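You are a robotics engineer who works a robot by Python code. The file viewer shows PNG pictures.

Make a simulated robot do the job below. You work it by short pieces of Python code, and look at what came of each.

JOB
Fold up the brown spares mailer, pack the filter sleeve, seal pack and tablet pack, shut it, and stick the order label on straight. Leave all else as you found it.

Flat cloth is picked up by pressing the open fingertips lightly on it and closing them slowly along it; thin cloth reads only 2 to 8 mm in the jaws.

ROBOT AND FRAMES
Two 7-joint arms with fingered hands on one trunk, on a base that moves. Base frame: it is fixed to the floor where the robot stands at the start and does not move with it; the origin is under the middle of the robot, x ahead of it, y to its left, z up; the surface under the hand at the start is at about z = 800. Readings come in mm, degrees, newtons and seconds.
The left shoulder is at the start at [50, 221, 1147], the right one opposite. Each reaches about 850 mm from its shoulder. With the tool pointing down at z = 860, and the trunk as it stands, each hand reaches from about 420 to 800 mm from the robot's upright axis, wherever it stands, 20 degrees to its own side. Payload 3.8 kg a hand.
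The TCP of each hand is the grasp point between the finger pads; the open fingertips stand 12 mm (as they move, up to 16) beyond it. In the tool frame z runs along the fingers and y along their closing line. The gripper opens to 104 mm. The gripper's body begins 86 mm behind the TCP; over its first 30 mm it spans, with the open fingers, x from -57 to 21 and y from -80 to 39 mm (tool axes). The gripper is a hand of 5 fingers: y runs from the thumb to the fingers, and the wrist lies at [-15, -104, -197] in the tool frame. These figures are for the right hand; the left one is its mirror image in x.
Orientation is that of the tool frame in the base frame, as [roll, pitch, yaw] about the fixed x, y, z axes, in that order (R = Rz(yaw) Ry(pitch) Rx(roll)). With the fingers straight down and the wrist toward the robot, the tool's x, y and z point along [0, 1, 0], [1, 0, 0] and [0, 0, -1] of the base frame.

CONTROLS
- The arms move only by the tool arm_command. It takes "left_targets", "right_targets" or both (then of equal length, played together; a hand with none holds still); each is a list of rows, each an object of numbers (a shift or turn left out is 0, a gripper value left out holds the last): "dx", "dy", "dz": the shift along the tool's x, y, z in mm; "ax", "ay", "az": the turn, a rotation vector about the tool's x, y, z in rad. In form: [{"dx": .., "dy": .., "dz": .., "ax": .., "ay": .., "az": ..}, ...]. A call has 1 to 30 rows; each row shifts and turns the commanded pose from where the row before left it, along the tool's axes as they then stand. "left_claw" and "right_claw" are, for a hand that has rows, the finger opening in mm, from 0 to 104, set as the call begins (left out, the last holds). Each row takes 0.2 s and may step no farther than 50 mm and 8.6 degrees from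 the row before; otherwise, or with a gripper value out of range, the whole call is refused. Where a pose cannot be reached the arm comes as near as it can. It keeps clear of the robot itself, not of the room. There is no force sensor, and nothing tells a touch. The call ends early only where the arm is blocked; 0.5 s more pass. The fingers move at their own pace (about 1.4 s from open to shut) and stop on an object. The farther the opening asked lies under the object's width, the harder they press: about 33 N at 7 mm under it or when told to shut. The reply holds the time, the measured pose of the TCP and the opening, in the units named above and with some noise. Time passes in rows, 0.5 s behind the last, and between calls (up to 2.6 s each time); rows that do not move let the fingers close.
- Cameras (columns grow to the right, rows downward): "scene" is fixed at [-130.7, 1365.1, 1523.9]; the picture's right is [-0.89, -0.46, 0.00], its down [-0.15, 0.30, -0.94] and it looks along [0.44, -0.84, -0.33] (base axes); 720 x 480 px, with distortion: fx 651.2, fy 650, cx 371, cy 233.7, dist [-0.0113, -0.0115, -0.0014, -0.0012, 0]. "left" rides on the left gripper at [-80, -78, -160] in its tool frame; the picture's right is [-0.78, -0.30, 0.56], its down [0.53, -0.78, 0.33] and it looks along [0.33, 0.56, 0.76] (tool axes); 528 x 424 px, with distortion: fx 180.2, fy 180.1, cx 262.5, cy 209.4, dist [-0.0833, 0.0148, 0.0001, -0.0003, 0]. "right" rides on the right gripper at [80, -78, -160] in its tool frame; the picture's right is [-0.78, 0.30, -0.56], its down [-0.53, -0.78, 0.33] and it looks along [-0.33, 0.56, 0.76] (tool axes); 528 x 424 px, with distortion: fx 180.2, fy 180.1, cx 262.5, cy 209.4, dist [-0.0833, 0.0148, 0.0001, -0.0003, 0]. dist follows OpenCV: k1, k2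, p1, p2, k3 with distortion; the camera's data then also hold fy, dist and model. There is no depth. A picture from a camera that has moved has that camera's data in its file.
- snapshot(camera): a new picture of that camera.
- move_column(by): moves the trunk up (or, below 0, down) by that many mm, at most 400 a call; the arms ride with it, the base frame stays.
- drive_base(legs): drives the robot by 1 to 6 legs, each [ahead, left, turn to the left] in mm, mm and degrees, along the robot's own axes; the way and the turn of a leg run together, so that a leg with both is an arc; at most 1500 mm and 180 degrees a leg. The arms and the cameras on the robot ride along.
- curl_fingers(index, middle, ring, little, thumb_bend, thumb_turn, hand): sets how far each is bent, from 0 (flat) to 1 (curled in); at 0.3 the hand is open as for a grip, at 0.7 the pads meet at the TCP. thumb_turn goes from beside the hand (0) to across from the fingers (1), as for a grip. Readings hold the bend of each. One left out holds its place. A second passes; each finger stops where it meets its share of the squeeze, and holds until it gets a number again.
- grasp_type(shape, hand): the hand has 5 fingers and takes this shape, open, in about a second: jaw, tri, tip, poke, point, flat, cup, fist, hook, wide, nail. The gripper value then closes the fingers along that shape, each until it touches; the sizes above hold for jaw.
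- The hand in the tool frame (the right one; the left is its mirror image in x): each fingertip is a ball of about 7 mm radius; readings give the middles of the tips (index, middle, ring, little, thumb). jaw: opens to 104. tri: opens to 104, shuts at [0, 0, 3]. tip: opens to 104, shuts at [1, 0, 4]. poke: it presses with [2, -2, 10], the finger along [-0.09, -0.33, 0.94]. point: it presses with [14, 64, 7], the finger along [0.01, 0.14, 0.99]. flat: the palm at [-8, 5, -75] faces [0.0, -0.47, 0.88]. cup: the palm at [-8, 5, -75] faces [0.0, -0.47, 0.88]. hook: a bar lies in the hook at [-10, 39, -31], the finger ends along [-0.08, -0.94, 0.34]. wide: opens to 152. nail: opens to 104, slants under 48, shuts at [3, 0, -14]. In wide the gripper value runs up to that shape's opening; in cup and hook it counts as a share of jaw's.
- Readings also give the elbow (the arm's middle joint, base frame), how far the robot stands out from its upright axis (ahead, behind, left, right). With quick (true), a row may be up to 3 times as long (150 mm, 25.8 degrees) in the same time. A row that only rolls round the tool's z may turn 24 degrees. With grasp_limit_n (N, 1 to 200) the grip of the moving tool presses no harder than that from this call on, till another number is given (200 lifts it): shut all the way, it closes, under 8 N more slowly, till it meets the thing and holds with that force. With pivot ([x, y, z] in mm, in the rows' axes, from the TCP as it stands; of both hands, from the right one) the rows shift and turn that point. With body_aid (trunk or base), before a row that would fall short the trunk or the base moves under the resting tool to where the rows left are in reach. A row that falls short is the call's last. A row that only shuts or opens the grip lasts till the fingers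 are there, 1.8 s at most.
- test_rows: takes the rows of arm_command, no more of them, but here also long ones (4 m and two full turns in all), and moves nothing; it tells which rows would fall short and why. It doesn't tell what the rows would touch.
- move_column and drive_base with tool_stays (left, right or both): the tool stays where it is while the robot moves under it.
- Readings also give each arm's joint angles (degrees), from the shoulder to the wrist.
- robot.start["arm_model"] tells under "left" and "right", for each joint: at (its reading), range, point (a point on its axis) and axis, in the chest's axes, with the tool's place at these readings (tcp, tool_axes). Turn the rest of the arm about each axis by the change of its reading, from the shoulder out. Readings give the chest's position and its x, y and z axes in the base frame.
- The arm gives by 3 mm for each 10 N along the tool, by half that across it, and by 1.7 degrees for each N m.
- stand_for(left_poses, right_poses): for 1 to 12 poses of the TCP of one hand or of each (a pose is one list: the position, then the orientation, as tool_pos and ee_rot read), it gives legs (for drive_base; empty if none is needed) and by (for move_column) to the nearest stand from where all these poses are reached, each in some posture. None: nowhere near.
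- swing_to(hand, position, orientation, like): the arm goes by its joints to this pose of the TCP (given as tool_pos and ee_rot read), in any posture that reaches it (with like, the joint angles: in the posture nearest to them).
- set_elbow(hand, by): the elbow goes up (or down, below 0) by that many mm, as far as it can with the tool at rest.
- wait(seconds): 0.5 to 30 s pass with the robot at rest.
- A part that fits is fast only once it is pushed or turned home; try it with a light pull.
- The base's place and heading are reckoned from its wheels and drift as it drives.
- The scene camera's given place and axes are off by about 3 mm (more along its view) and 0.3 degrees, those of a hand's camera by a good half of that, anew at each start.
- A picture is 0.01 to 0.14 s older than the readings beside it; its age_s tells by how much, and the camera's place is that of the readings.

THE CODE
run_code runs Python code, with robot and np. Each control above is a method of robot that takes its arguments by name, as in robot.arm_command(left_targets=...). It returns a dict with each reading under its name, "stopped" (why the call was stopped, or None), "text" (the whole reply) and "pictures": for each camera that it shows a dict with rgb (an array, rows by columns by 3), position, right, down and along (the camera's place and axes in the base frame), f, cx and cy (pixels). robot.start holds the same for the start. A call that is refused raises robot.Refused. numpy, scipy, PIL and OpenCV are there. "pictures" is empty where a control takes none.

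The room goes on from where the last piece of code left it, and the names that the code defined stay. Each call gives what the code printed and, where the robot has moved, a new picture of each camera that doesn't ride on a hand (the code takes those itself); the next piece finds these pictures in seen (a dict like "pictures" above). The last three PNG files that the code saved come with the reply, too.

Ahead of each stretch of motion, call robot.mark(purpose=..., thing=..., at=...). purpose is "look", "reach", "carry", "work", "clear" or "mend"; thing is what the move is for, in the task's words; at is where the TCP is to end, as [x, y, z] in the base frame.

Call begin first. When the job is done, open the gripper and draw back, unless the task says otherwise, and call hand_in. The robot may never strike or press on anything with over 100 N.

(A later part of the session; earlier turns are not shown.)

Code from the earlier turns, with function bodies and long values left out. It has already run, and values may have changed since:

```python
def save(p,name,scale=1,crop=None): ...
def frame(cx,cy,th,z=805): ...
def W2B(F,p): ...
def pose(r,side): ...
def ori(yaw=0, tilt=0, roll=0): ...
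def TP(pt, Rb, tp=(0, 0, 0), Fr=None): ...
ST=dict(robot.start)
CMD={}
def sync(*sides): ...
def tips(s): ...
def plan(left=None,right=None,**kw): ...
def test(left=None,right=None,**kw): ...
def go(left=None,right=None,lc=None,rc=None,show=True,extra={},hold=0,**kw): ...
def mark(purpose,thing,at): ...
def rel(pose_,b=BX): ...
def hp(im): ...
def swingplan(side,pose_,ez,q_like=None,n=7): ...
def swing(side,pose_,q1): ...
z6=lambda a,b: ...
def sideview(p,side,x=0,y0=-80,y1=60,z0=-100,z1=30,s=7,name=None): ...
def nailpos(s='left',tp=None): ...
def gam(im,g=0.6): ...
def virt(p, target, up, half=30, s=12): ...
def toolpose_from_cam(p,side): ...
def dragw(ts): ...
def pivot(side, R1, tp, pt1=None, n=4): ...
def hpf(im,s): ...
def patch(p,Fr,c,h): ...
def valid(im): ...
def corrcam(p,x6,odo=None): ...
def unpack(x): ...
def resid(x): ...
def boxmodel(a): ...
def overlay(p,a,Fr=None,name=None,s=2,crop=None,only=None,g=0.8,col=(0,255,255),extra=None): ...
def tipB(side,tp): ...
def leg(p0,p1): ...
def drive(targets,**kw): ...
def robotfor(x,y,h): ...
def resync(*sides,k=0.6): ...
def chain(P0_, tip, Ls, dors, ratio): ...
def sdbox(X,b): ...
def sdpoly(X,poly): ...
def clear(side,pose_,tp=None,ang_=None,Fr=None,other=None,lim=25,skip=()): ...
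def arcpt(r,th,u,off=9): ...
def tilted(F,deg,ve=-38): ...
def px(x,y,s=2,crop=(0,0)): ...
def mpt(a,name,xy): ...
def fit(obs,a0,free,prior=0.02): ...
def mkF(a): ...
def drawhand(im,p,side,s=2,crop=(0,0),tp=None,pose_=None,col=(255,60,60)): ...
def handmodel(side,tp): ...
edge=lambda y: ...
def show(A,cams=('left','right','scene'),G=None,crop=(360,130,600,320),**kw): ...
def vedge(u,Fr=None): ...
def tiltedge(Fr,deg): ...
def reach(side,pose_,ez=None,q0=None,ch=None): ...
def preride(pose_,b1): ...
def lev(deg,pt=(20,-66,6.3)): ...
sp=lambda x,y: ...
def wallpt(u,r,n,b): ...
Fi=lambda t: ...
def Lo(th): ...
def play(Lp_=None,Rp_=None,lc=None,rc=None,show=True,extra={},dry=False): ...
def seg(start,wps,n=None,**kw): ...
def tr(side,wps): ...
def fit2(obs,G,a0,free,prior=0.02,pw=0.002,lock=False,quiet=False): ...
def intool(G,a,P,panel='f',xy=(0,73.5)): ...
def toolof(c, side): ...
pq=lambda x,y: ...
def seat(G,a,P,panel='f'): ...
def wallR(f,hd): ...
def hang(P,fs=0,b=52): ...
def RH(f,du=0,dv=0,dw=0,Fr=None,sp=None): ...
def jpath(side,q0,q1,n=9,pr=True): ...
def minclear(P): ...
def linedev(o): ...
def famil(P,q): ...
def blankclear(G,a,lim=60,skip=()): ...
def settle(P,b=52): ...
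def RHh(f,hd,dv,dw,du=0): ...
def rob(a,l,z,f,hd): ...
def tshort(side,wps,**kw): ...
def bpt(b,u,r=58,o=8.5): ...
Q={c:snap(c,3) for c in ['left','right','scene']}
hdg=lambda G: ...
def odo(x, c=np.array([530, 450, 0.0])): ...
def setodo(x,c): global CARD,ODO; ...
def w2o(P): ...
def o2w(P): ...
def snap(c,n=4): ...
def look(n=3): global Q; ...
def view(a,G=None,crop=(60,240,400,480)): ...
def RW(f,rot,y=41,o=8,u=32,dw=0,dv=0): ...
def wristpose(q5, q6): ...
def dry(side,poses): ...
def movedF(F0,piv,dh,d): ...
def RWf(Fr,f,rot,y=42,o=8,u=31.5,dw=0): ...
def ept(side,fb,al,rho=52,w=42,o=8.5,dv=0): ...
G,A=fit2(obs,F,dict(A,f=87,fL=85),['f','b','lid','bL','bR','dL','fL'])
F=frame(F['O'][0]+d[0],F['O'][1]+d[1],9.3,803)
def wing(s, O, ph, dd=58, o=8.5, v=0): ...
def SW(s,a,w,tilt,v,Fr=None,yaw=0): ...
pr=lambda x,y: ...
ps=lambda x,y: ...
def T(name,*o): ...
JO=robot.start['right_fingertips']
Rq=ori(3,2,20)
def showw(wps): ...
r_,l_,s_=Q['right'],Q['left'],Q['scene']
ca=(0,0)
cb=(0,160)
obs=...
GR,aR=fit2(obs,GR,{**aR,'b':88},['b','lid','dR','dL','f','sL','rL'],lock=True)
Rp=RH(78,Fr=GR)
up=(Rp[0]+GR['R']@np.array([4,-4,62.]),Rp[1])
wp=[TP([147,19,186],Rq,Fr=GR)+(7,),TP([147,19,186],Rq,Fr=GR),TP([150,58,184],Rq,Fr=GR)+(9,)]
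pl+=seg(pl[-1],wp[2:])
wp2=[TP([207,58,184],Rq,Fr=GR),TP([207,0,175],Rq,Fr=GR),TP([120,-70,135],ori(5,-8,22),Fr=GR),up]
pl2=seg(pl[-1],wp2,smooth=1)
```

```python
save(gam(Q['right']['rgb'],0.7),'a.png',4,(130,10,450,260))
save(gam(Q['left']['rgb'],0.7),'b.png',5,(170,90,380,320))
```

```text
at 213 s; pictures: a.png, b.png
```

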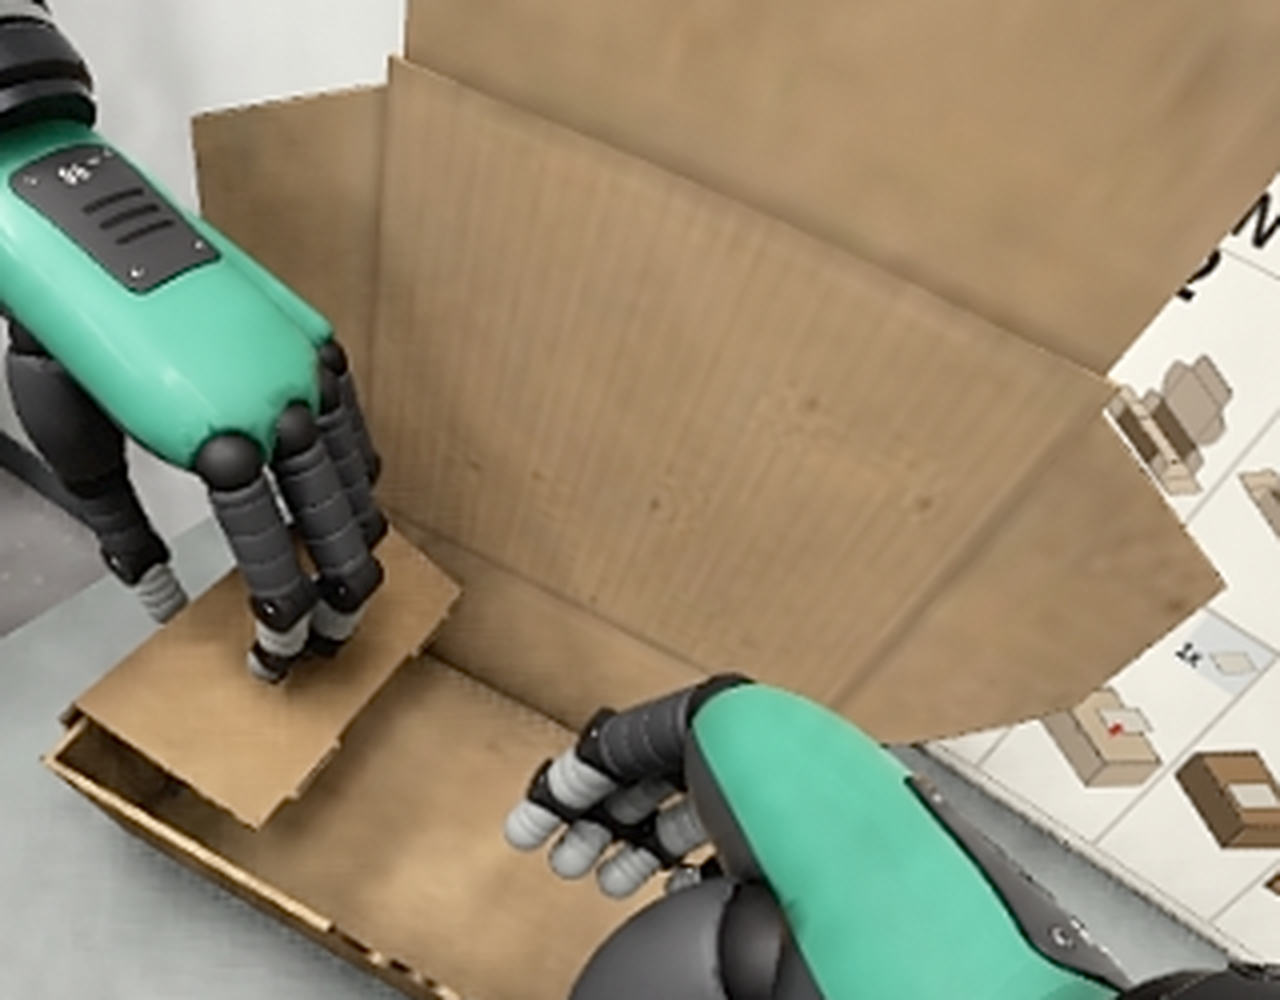

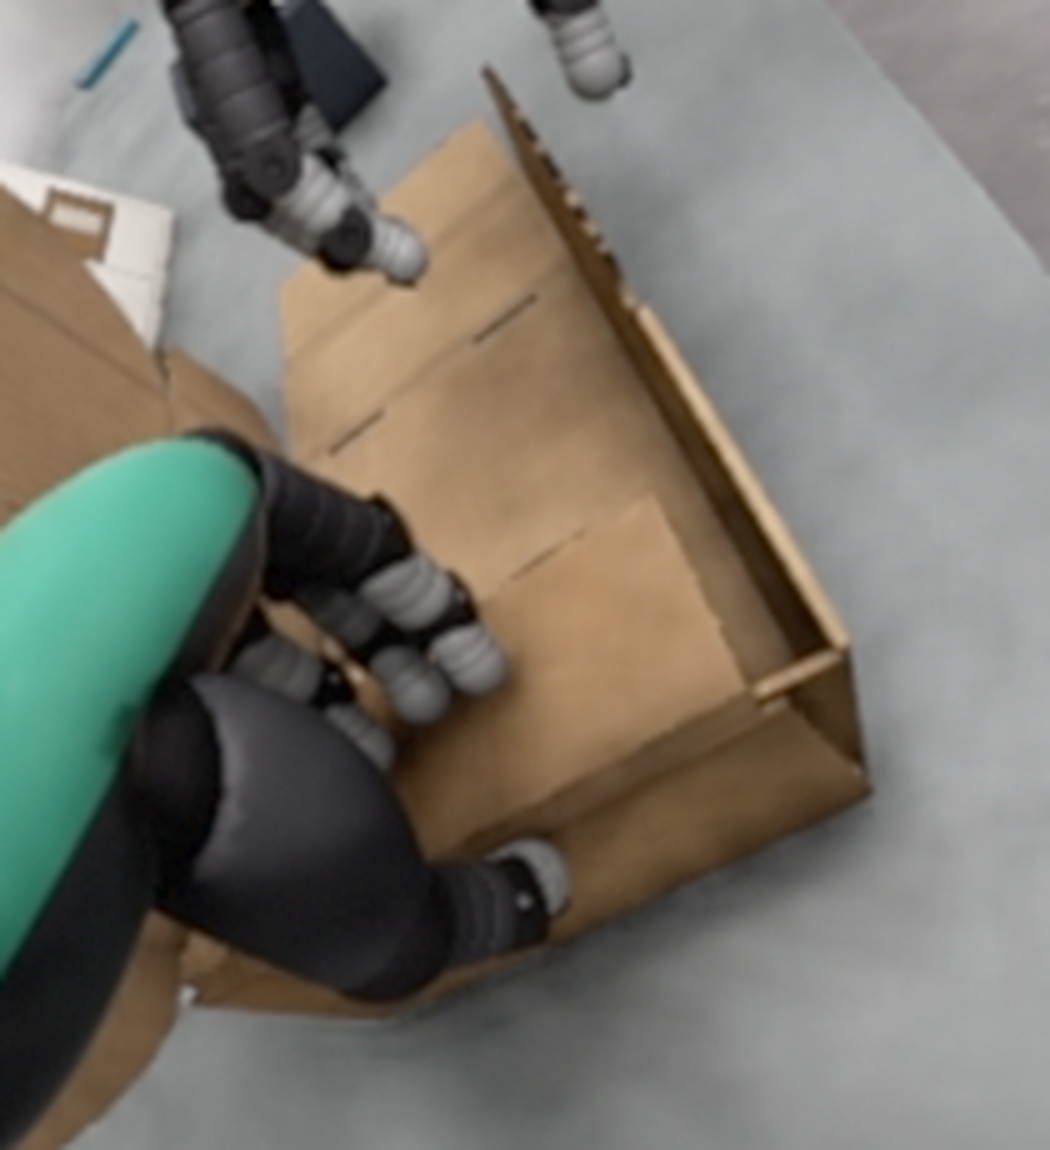

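```python
r_,l_,s_=Q['right'],Q['left'],Q['scene']
ca=(130,10);cc=(170,90)
obsR=[(r_,px(390,56,4,ca),'lid',(-111,152)),(r_,px(1118,384,4,ca),'lid',(111,152)),(r_,px(1225,584,4,ca),'dR',(126,63)),(r_,px(191,118,4,ca),'dL',(126,63)),
(r_,px(462,589,4,ca),'iL',(73,71)),(r_,px(255,829,4,ca),'iL',(-73,71)),(r_,px(73,702,4,ca),'iL',(-75.5,0)),
(r_,px(330,928,4,ca),'f',(-11,73.5)),(r_,px(45,760,4,ca),'f',(-120,73.5))]
obsL=[(l_,px(843,646,5,cc),'f',(-120,73.5)),(l_,px(868,790,5,cc),'base',(-121.5,-78.5)),(l_,px(653,494,5,cc),'iL',(-73,71)),(l_,px(536,296,5,cc),'base',(116.5,-57)),(l_,px(474,343,5,cc),'base',(116.5,-25)),(l_,px(383,411,5,cc),'base',(116.5,25)),(l_,px(330,453,5,cc),'base',(116.5,57)),(l_,px(481,117,5,cc),'iR',(-73,71)),(l_,px(279,290,5,cc),'iR',(73,71)),(l_,px(790,703,5,cc),'sL',(-78.5,73.5)),(l_,px(645,307,5,cc),'f',(-11,73.5)),(l_,px(195,1000,5,cc),'b',(-120,73.5)),(l_,px(172,350,5,cc),'b',(120,73.5))]
G,a=fit2(obsR+obsL,F,{**aR,'b':86},['b','lid','dR','dL','f','sL','rL'],lock=False); print(hdg(G))
G1,a1=fit2(obsL,F,{**aR,'b':86},['b','f','sL','rL'],lock=False); print(hdg(G1))
G2,a2=fit2(obsL,F,{**aR,'b':86},['b','f','sL','rL'],lock=True); print(hdg(G2))
```

```text
O [554.7 451.7 802.5] rot [ 0.  -0.7 -1.6] {'b': 90.6, 'lid': -3.4, 'dR': 4.7, 'dL': 16.4, 'f': 78.5, 'sL': 85.4, 'rL': 110.4} res [ 0.3  1.  -1.9  0.9  1.  -0.2 -0.4 -2.7  0.1  0.2  0.   0.6 -0.3  1.8 -0.7 -0.3 -1.  -0.3  0.3  0.1 -0.5 -0.5  0.3 -0.7 -0.2  0.4 -0.1  0.2  0.1 -0.  -0.1
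 -0.3 -0.4 -0.  -0.7 -0.5 -0.5  2.5 -0.9  0.1 -0.3 -4.7 -0.1  6.3]
7.650429172228244
O [553.6 453.8 804.7] rot [ 0.4 -0.8 -1.6] {'b': 92.5, 'f': 79.2, 'sL': 87.2, 'rL': 111.0} res [ 0.6  0.3  0.5  0.2  1.2 -0.7  0.   0.4 -0.   0.1  0.   0.  -0.2 -0.3 -0.1  0.  -0.7 -0.4 -0.7  0.4 -1.  -0.3 -0.2 -4.5  0.4  5.4]
7.675090086596343
O [553.6 453.  803. ] rot [ 0.  -0.  -1.6] {'b': 90.6, 'f': 78.5, 'sL': 87.4, 'rL': 110.7} res [ 0.7  0.4  0.5 -0.2  0.8 -0.5 -0.   0.3  0.1  0.2  0.4  0.2  0.3 -0.  -0.3 -0.2 -0.4 -0.2 -1.4  0.6 -1.  -0.2  0.  -3.6  0.   6.9]
7.7223711900643455
at 213 s; pictures: none, as the robot has not moved
```

```python
F=dict(O=np.array([554.4,452.2,803.]),R=frame(0,0,7.65)['R']); A.update(a); A.update(b=89,lid=0,f=78.5,sL=86.5,rL=111)
print(W2B(F,CMD['left'][0]))
Rp=RH(79.5)
print(clear('right',Rp,None,A,F,other=(pose(ST,'left'),None),lim=20))
pl=seg(CMD['right'],[Rp],v=22)
play(None,pl,show=False)
play(None,[Rp],rc=0,show=False)
print(tips('right'))
R88=RH(88); L1=(CMD['left'][0]+np.array([0,0,3.5]),CMD['left'][1])
mark('work','brown spares mailer: stand the front wall up',R88[0])
play([L1]*4,seg(CMD['right'],[R88],n=4))
look(3); view({**A,'f':88}); save(gam(Q['left']['rgb'],0.7),'a.png',5,(170,90,380,320))
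```

```text
[-107.6  -16.3   74.5]
f:thumb 16
[[ 24.6 -78.1  39.4]
 [ 40.3 -74.3  35.1]
 [ 56.6 -73.   28.8]
 [ 74.8 -70.2  34. ]
 [ 31.9 -89.2  39.2]]
left box [-107.6  -16.7   79.1] err [ 0.  -0.5  1.1] aerr [-0.1 -0.2  0.2] w 33.4 elbow [277.4, 874.2, 964.6] q [ 50.  32. -39. 101.  77. -78. -36.]
right box [ 31.4 -70.4  40.6] err [-0.6  1.3 -0.4] aerr [-0.1  0.   0.3] w 0.4 elbow [251.8, 50.8, 1125.4] q [  96.   61. -106.  118.   72.  -40.   58.]
at 219 s; pictures: scene, b.png, c.png, a.png
```

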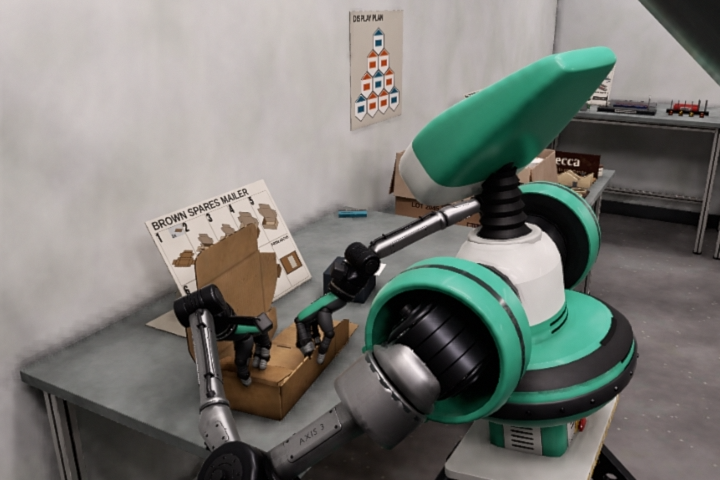

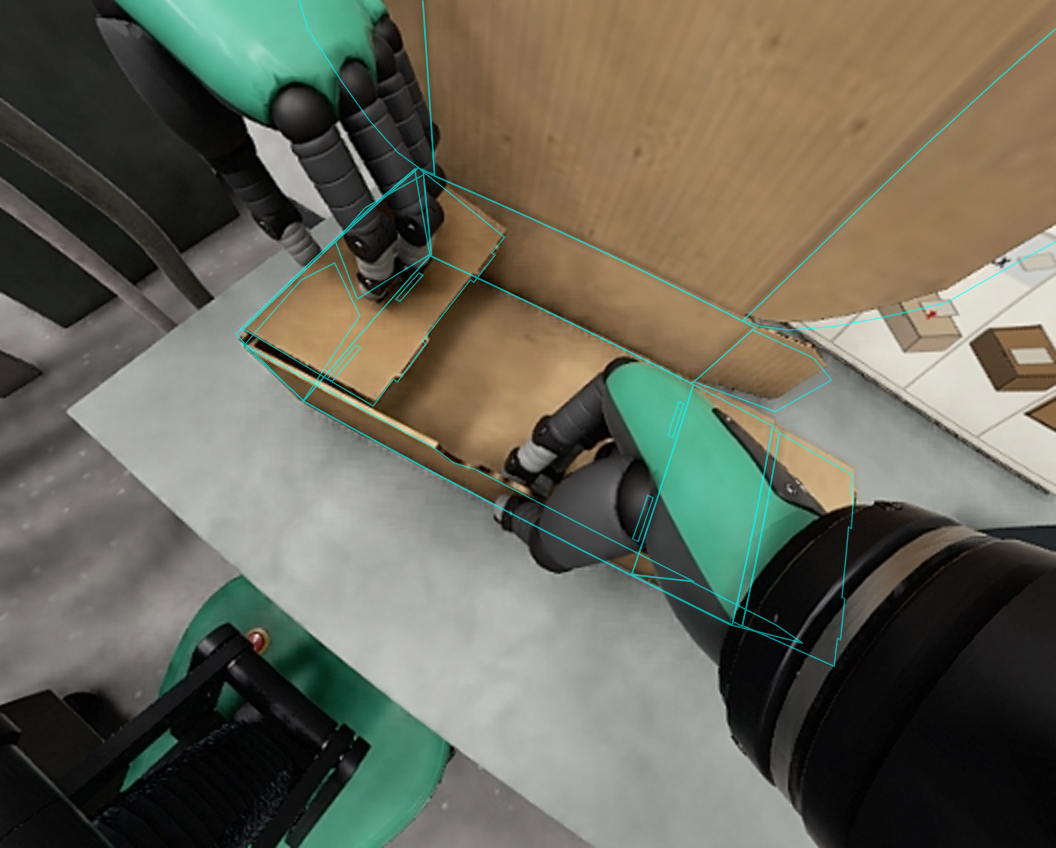

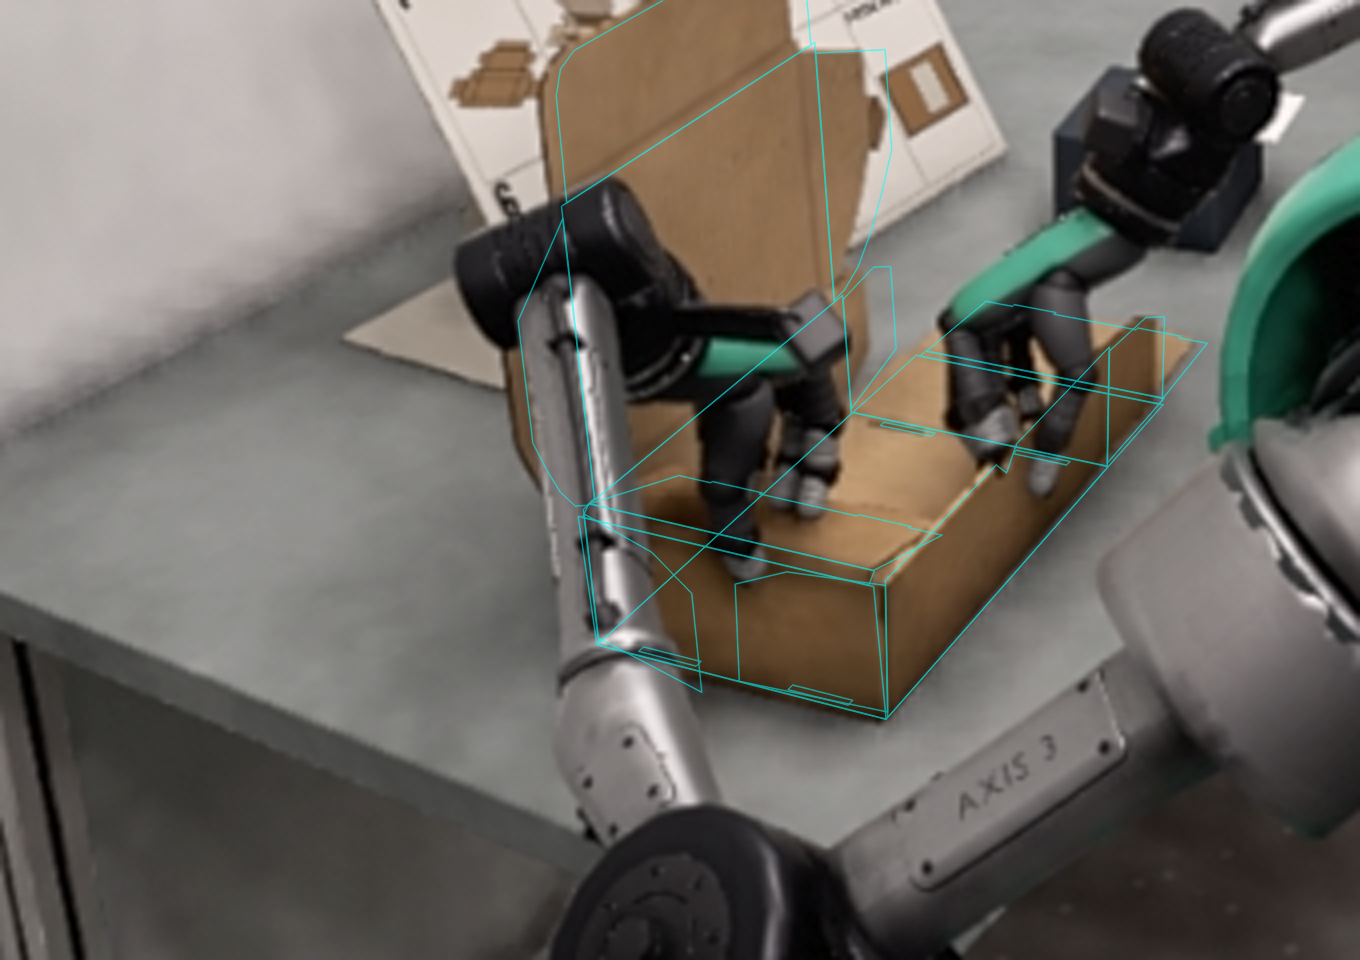

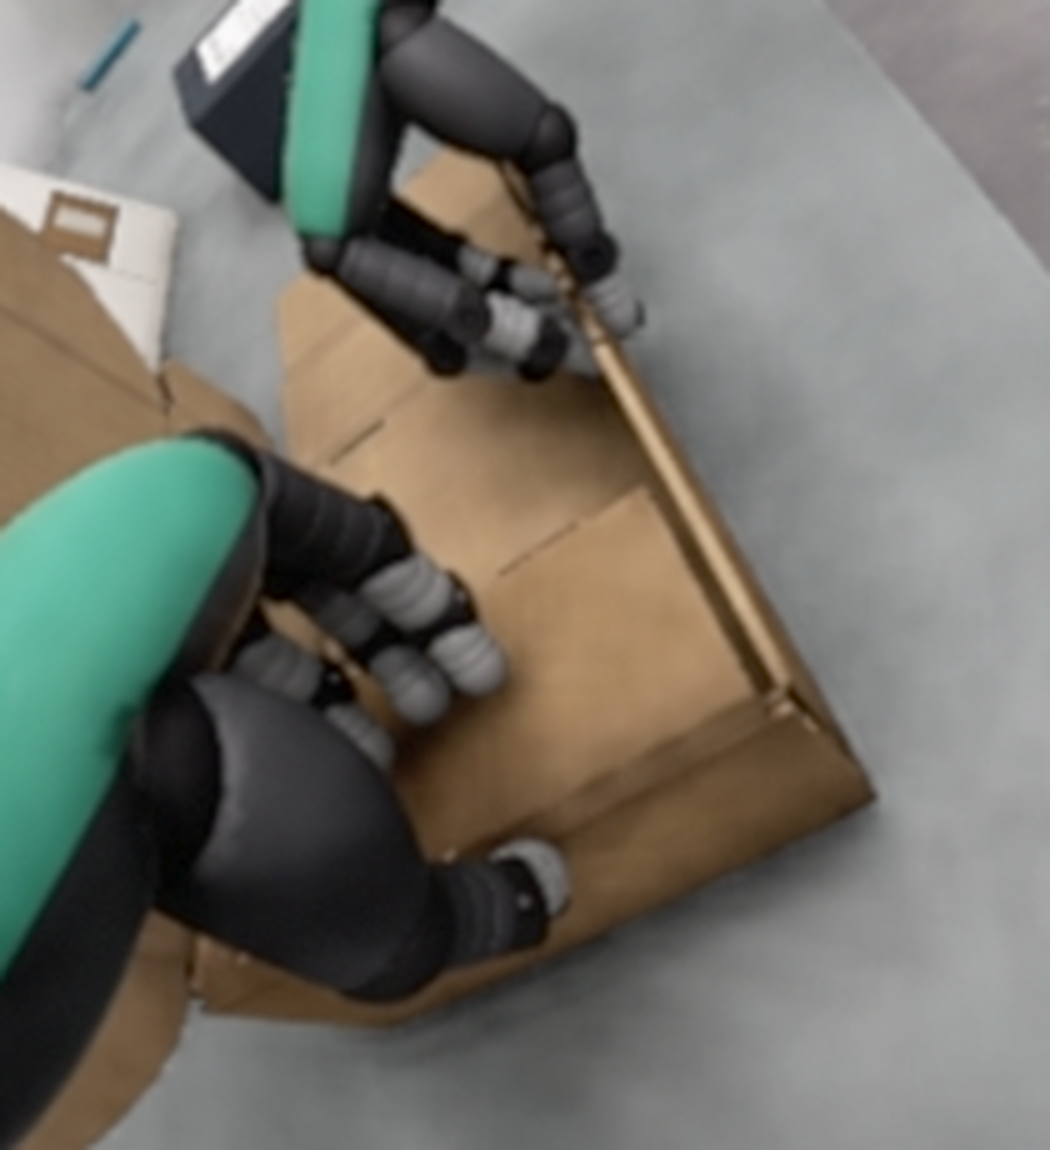

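```python
A.update(f=88.5,b=88)
L2=SW(-1,14.5,63,5,-15)
mark('work','brown spares mailer: roll the left inner wall',SW(-1,3,30,3,-14)[0])
go(left=[L2],v=8)
print(tips('left'))
look(2); save(gam(Q['left']['rgb'],0.7),'a.png',5,(170,90,380,320)); save(gam(Q['right']['rgb'],0.7),'b.png',5,(90,50,300,250))
```

```text
left box [-106.3  -14.6   65.7] err [0.7 0.4 2.7] aerr [ 0.1 -0.4 -0.1] w 33.4 elbow [274.1, 868.4, 959.1] q [ 49.  32. -40.  99.  77. -77. -39.]
right box [ 31.3 -70.4  40.6] err [-0.7  1.3 -0.4] aerr [-0.1  0.   0.3] w 0.4 elbow [251.8, 50.8, 1125.4] q [  96.   61. -106.  118.   72.  -40.   58.]
[[ -83.2  -20.5   64. ]
 [ -80.7   -3.5   62.7]
 [ -88.3   13.1   67.7]
 [ -86.2   29.2   79.6]
 [-132.6  -14.6   60.5]]
at 220 s; pictures: scene, a.png, b.png
```

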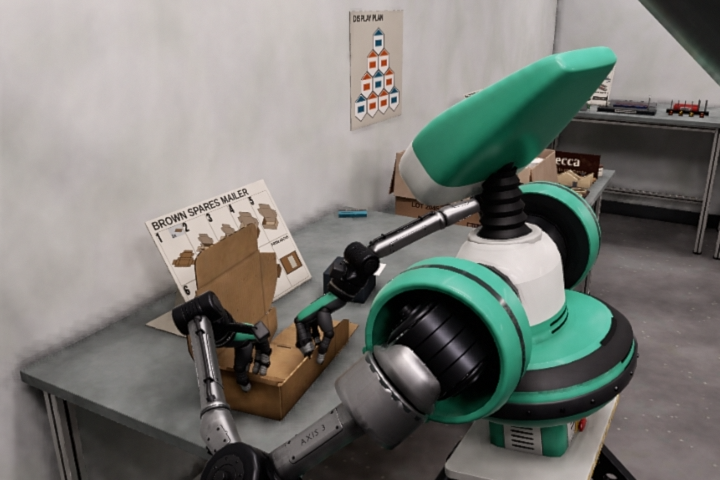

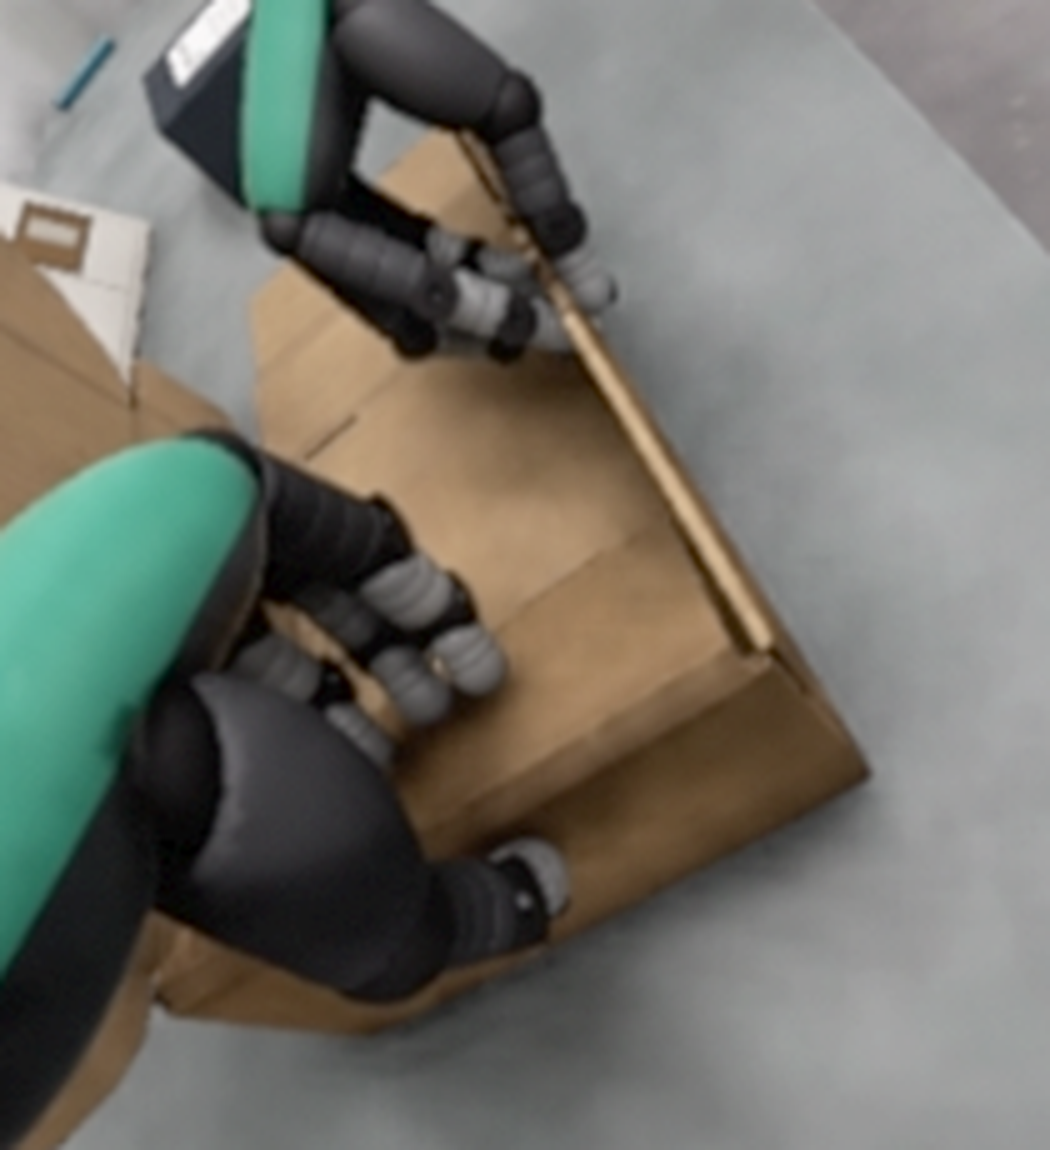

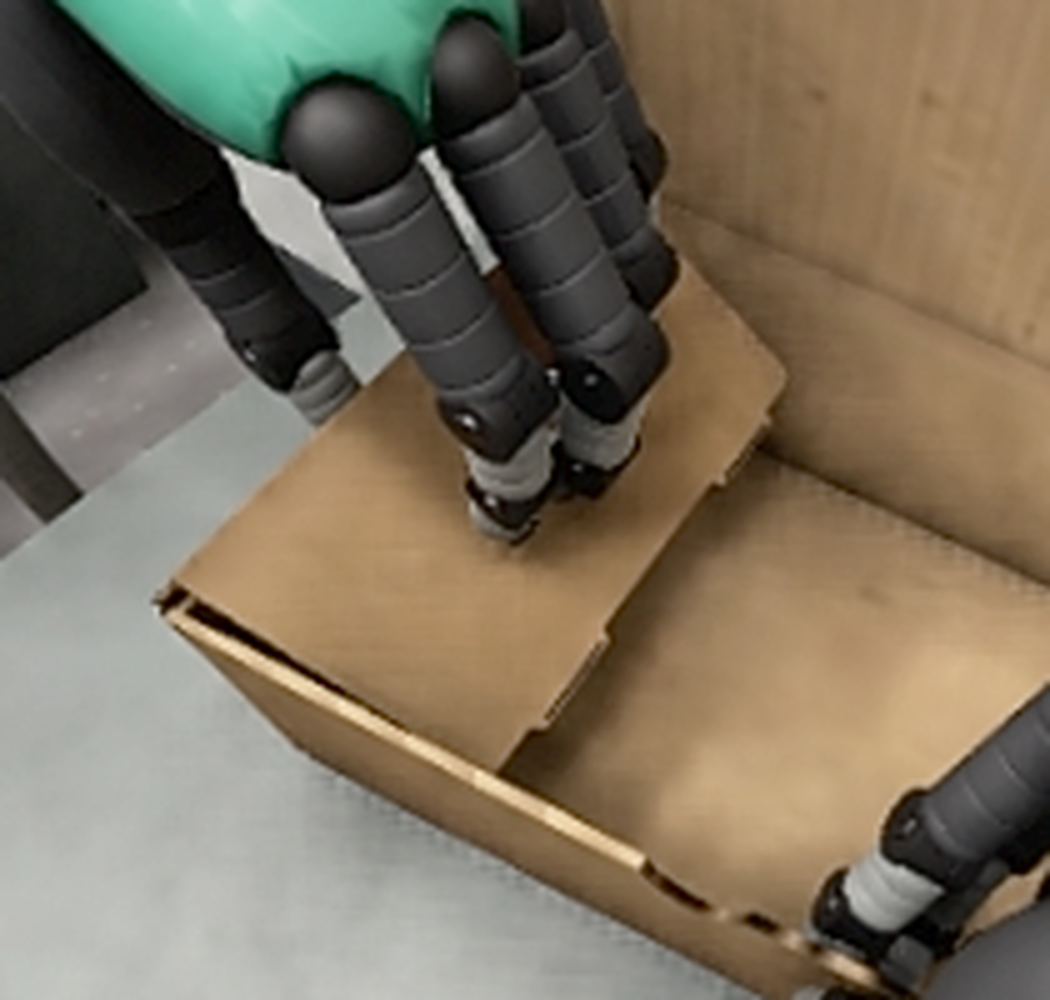

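```python
go(left=[SW(-1,13.5,50,4,-14),SW(-1,13,38,3,-14)],v=9)
print(tips('left'))
look(2); save(gam(Q['left']['rgb'],0.7),'a.png',5,(150,70,380,320)); save(gam(Q['right']['rgb'],0.7),'b.png',5,(90,50,300,250))
```

```text
left box [-108.8  -14.5   38.3] err [-0.3 -0.5  0.3] aerr [-0.2  0.  -0.1] w 33.4 elbow [269.8, 868.5, 956.9] q [ 48.  31. -41.  97.  75. -76. -40.]
right box [ 31.4 -70.2  40.6] err [-0.6  1.5 -0.4] aerr [-0.1  0.   0.3] w 0.0 elbow [251.8, 50.8, 1125.4] q [  96.   61. -106.  118.   72.  -40.   58.]
[[ -85.8  -20.5   35.6]
 [ -83.3   -3.5   34.2]
 [ -89.3   13.6   37.7]
 [ -88.    29.2   51.1]
 [-135.3  -14.6   34.2]]
at 221 s; pictures: scene, a.png, b.png
```

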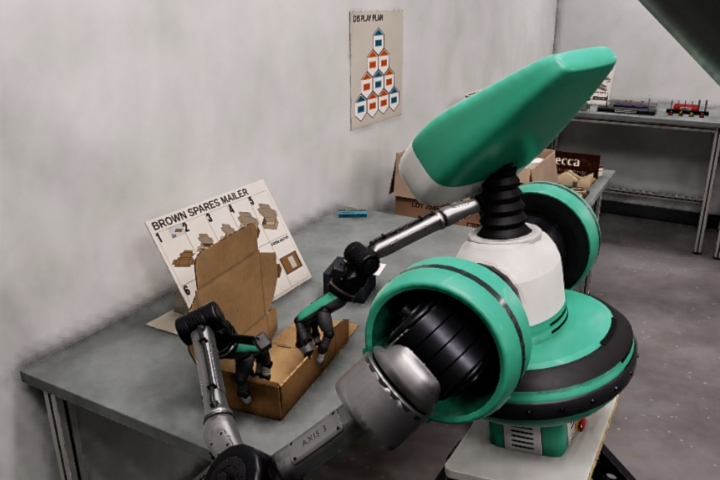

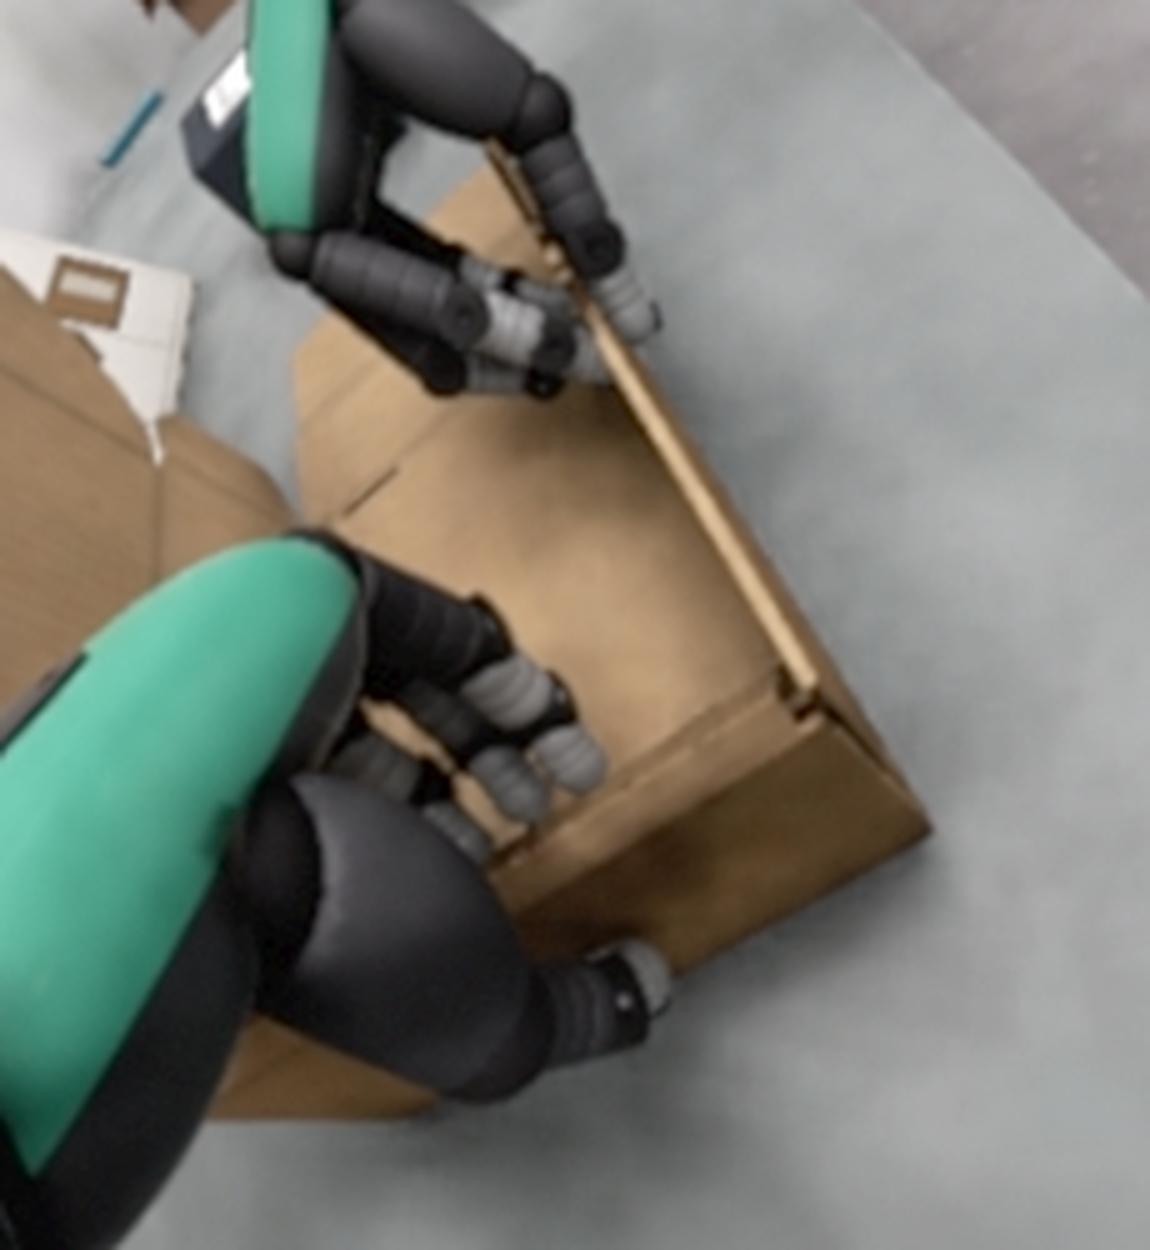

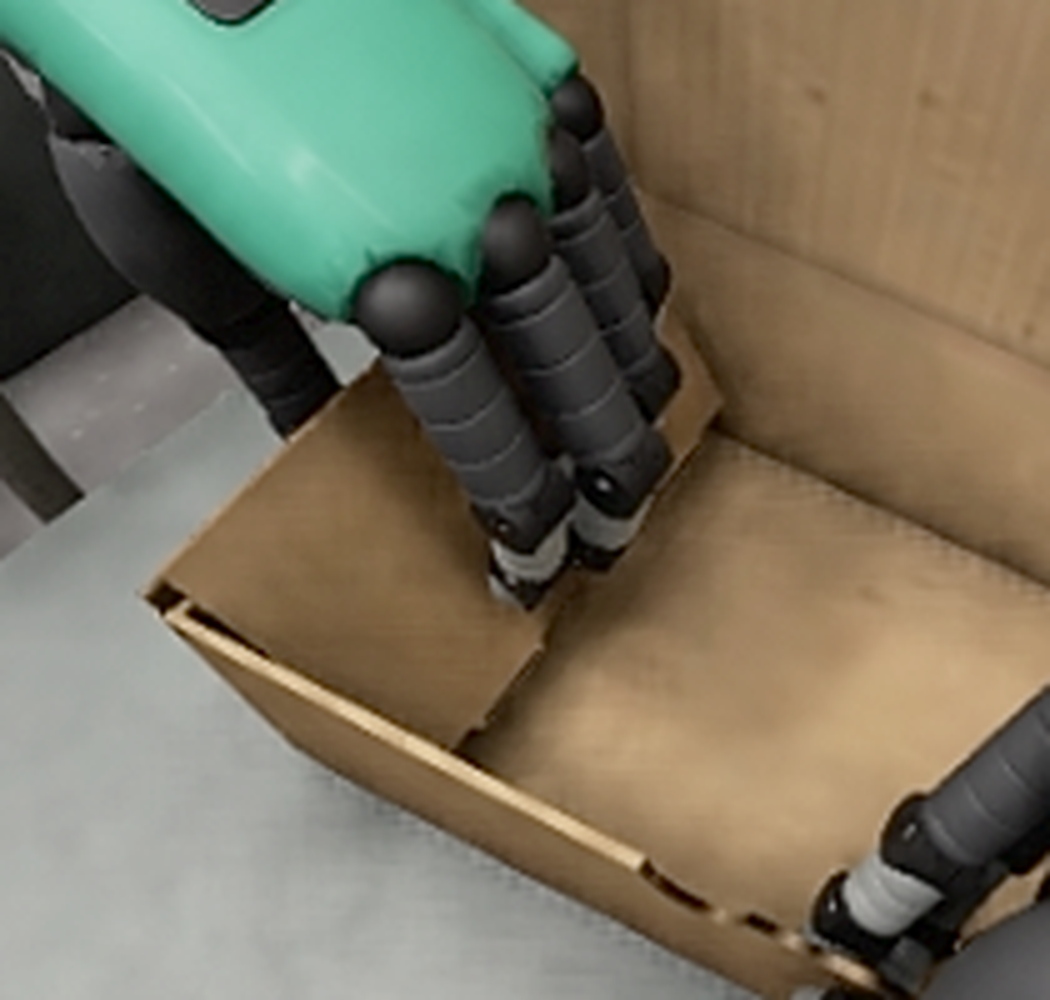

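```python
Lc=SW(-1,8,30,2,-14)
r=go(left=[Lc],v=4,lc=0,hold=3)
print(r['text'][:600]); print(tips('left'))
look(3); save(gam(Q['left']['rgb'],0.7),'a.png',5,(150,70,380,320)); save(gam(Q['right']['rgb'],0.6),'b.png',5,(90,50,300,250))
```

```text
left box [-115.8  -15.1   31.3] err [-2.3 -1.1  1.3] aerr [ 0.1  0.4 -0. ] w 20.0 elbow [271.0, 868.6, 957.7] q [ 48.  32. -42.  97.  74. -76. -41.]
right box [ 32.9 -71.7  39.6] err [ 0.9 -0.  -1.4] aerr [-0.1 -0.3  0.3] w 0.0 elbow [250.8, 49.6, 1126.6] q [  96.   61. -106.  118.   72.  -40.   58.]
t: 222.7
left_tool_pos: [524.0, 565.0, 834.3]
left_ee_rot: [178.4, -0.1, 7.6]
left_width: 20.0
left_shape: jaw
left_bend: [0.67, 0.66, 0.64, 0.66, 0.62, 1.0]
left_fingertips: [[-6.3, 13.4, 2.5], [11.6, 14.6, 2.1], [26.8, 15.6, 0.1], [42.4, 13.1, -12.8], [-0.6, -13.0, 0.5]]
left_joint angles: [47.7, 31.8, -41.9, 97.1, 74.1, -76.5, -40.7]
left_elbow: [271.0, 868.6, 957.7]
right_tool_pos: [487.7, 410.0, 842.6]
right_ee_rot: [-169.1, -23.7, 100.3]
right_width: 0.0
right_shape: jaw
right_bend: [0.71, 0.72, 0.72, 0.72, 0.65, 1.0]
right_fingertips: [[6.1, 1.0, 3.2], [-10.3, 0.8, 0.8], [-26.5, -0.1, -
[[-102.4  -21.4   29.2]
 [-101.2   -3.5   29.6]
 [-100.2   11.7   31.7]
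 [-103.1   27.3   44.5]
 [-128.8  -15.7   30.4]]
at 223 s; pictures: scene, a.png, b.png
```

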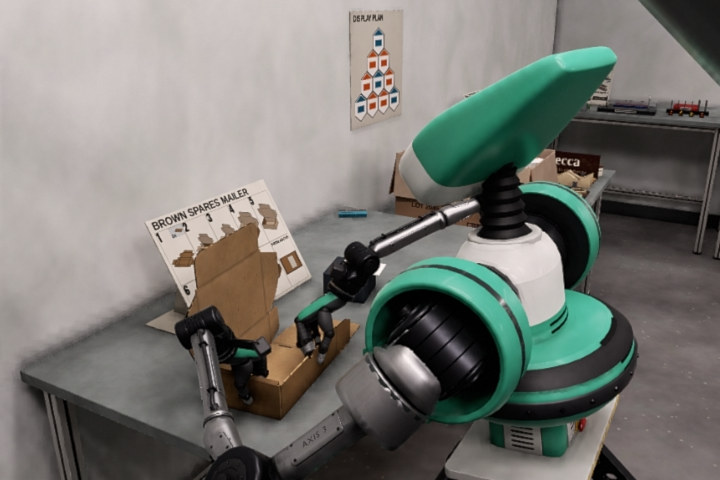

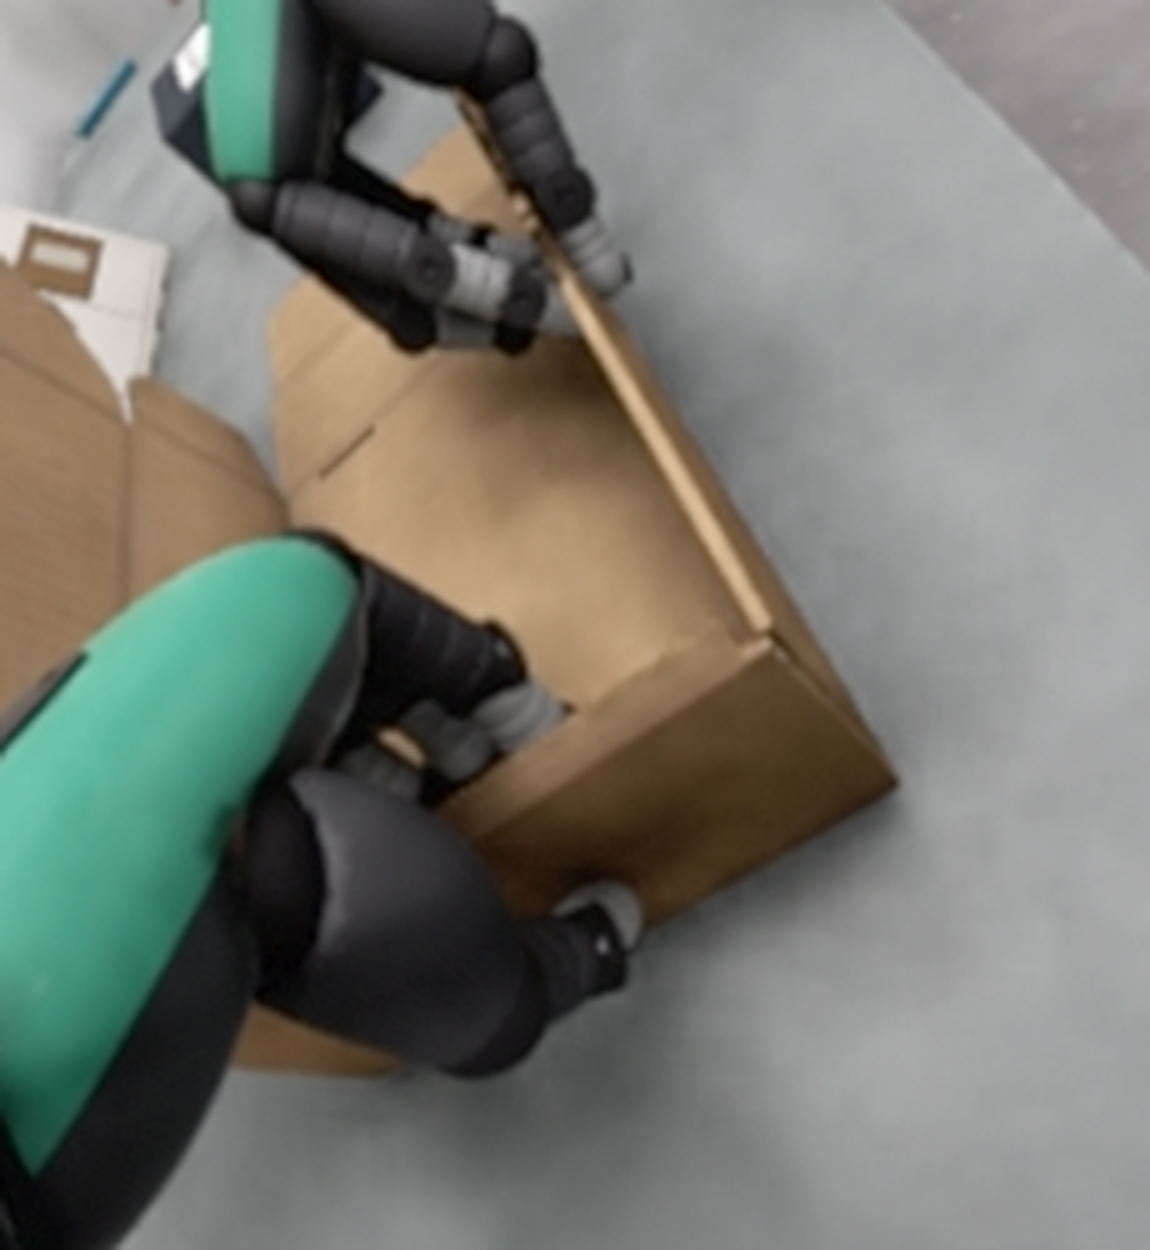

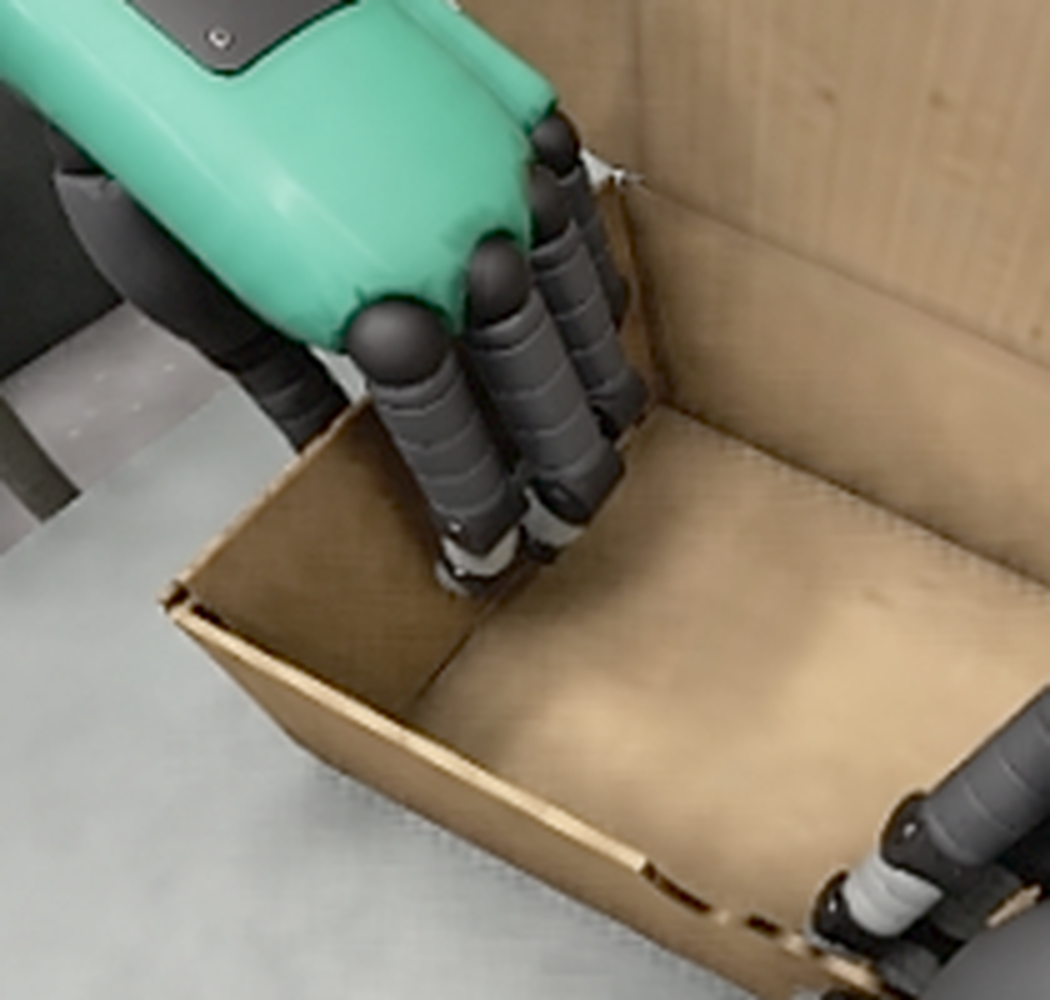

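```python
print(r['text'][600:1500]); print([k for k in r.keys()])
r_=Q['right']
save(gam(r_['rgb'],0.5),'a.png',8,(110,70,250,220))
overlay(r_,{**A,'sL':90,'rL':180},F,'b.png',8,(110,70,250,220),g=0.5)
```

```text
0.1], [-43.0, 2.2, -11.6], [0.2, -11.4, 1.6]]
right_joint angles: [95.7, 60.9, -106.0, 117.7, 72.5, -40.2, 57.6]
right_elbow: [250.8, 49.6, 1126.6]
left joints allow a turn about the tool's z of: [140.0, -120.0]
trunk travel left (down, up): [-220.0, 236.0]
robot x, y, heading: [35.2, 512.6, -0.3]
stands out: [555.0, 351.0, 437.0, 534.0]
chest position: [46.9, 512.8, 1146.9]
chest axes: [[0.9892, -0.005, -0.1463], [0.005, 1.0, 0.0], [0.1463, -0.0007, 0.9892]]
['stopped', 'text', 't', 'left_tool_pos', 'left_ee_rot', 'left_width', 'left_shape', 'left_bend', 'left_fingertips', 'left_joint angles', 'left_elbow', 'right_tool_pos', 'right_ee_rot', 'right_width', 'right_shape', 'right_bend', 'right_fingertips', 'right_joint angles', 'right_elbow', "left joints allow a turn about the tool's z of", 'trunk travel left (down, up)', 'robot x, y, heading', 'stands out', 'chest position', 'chest axes', 'pictures']
at 223 s; pictures: a.png, b.png
```

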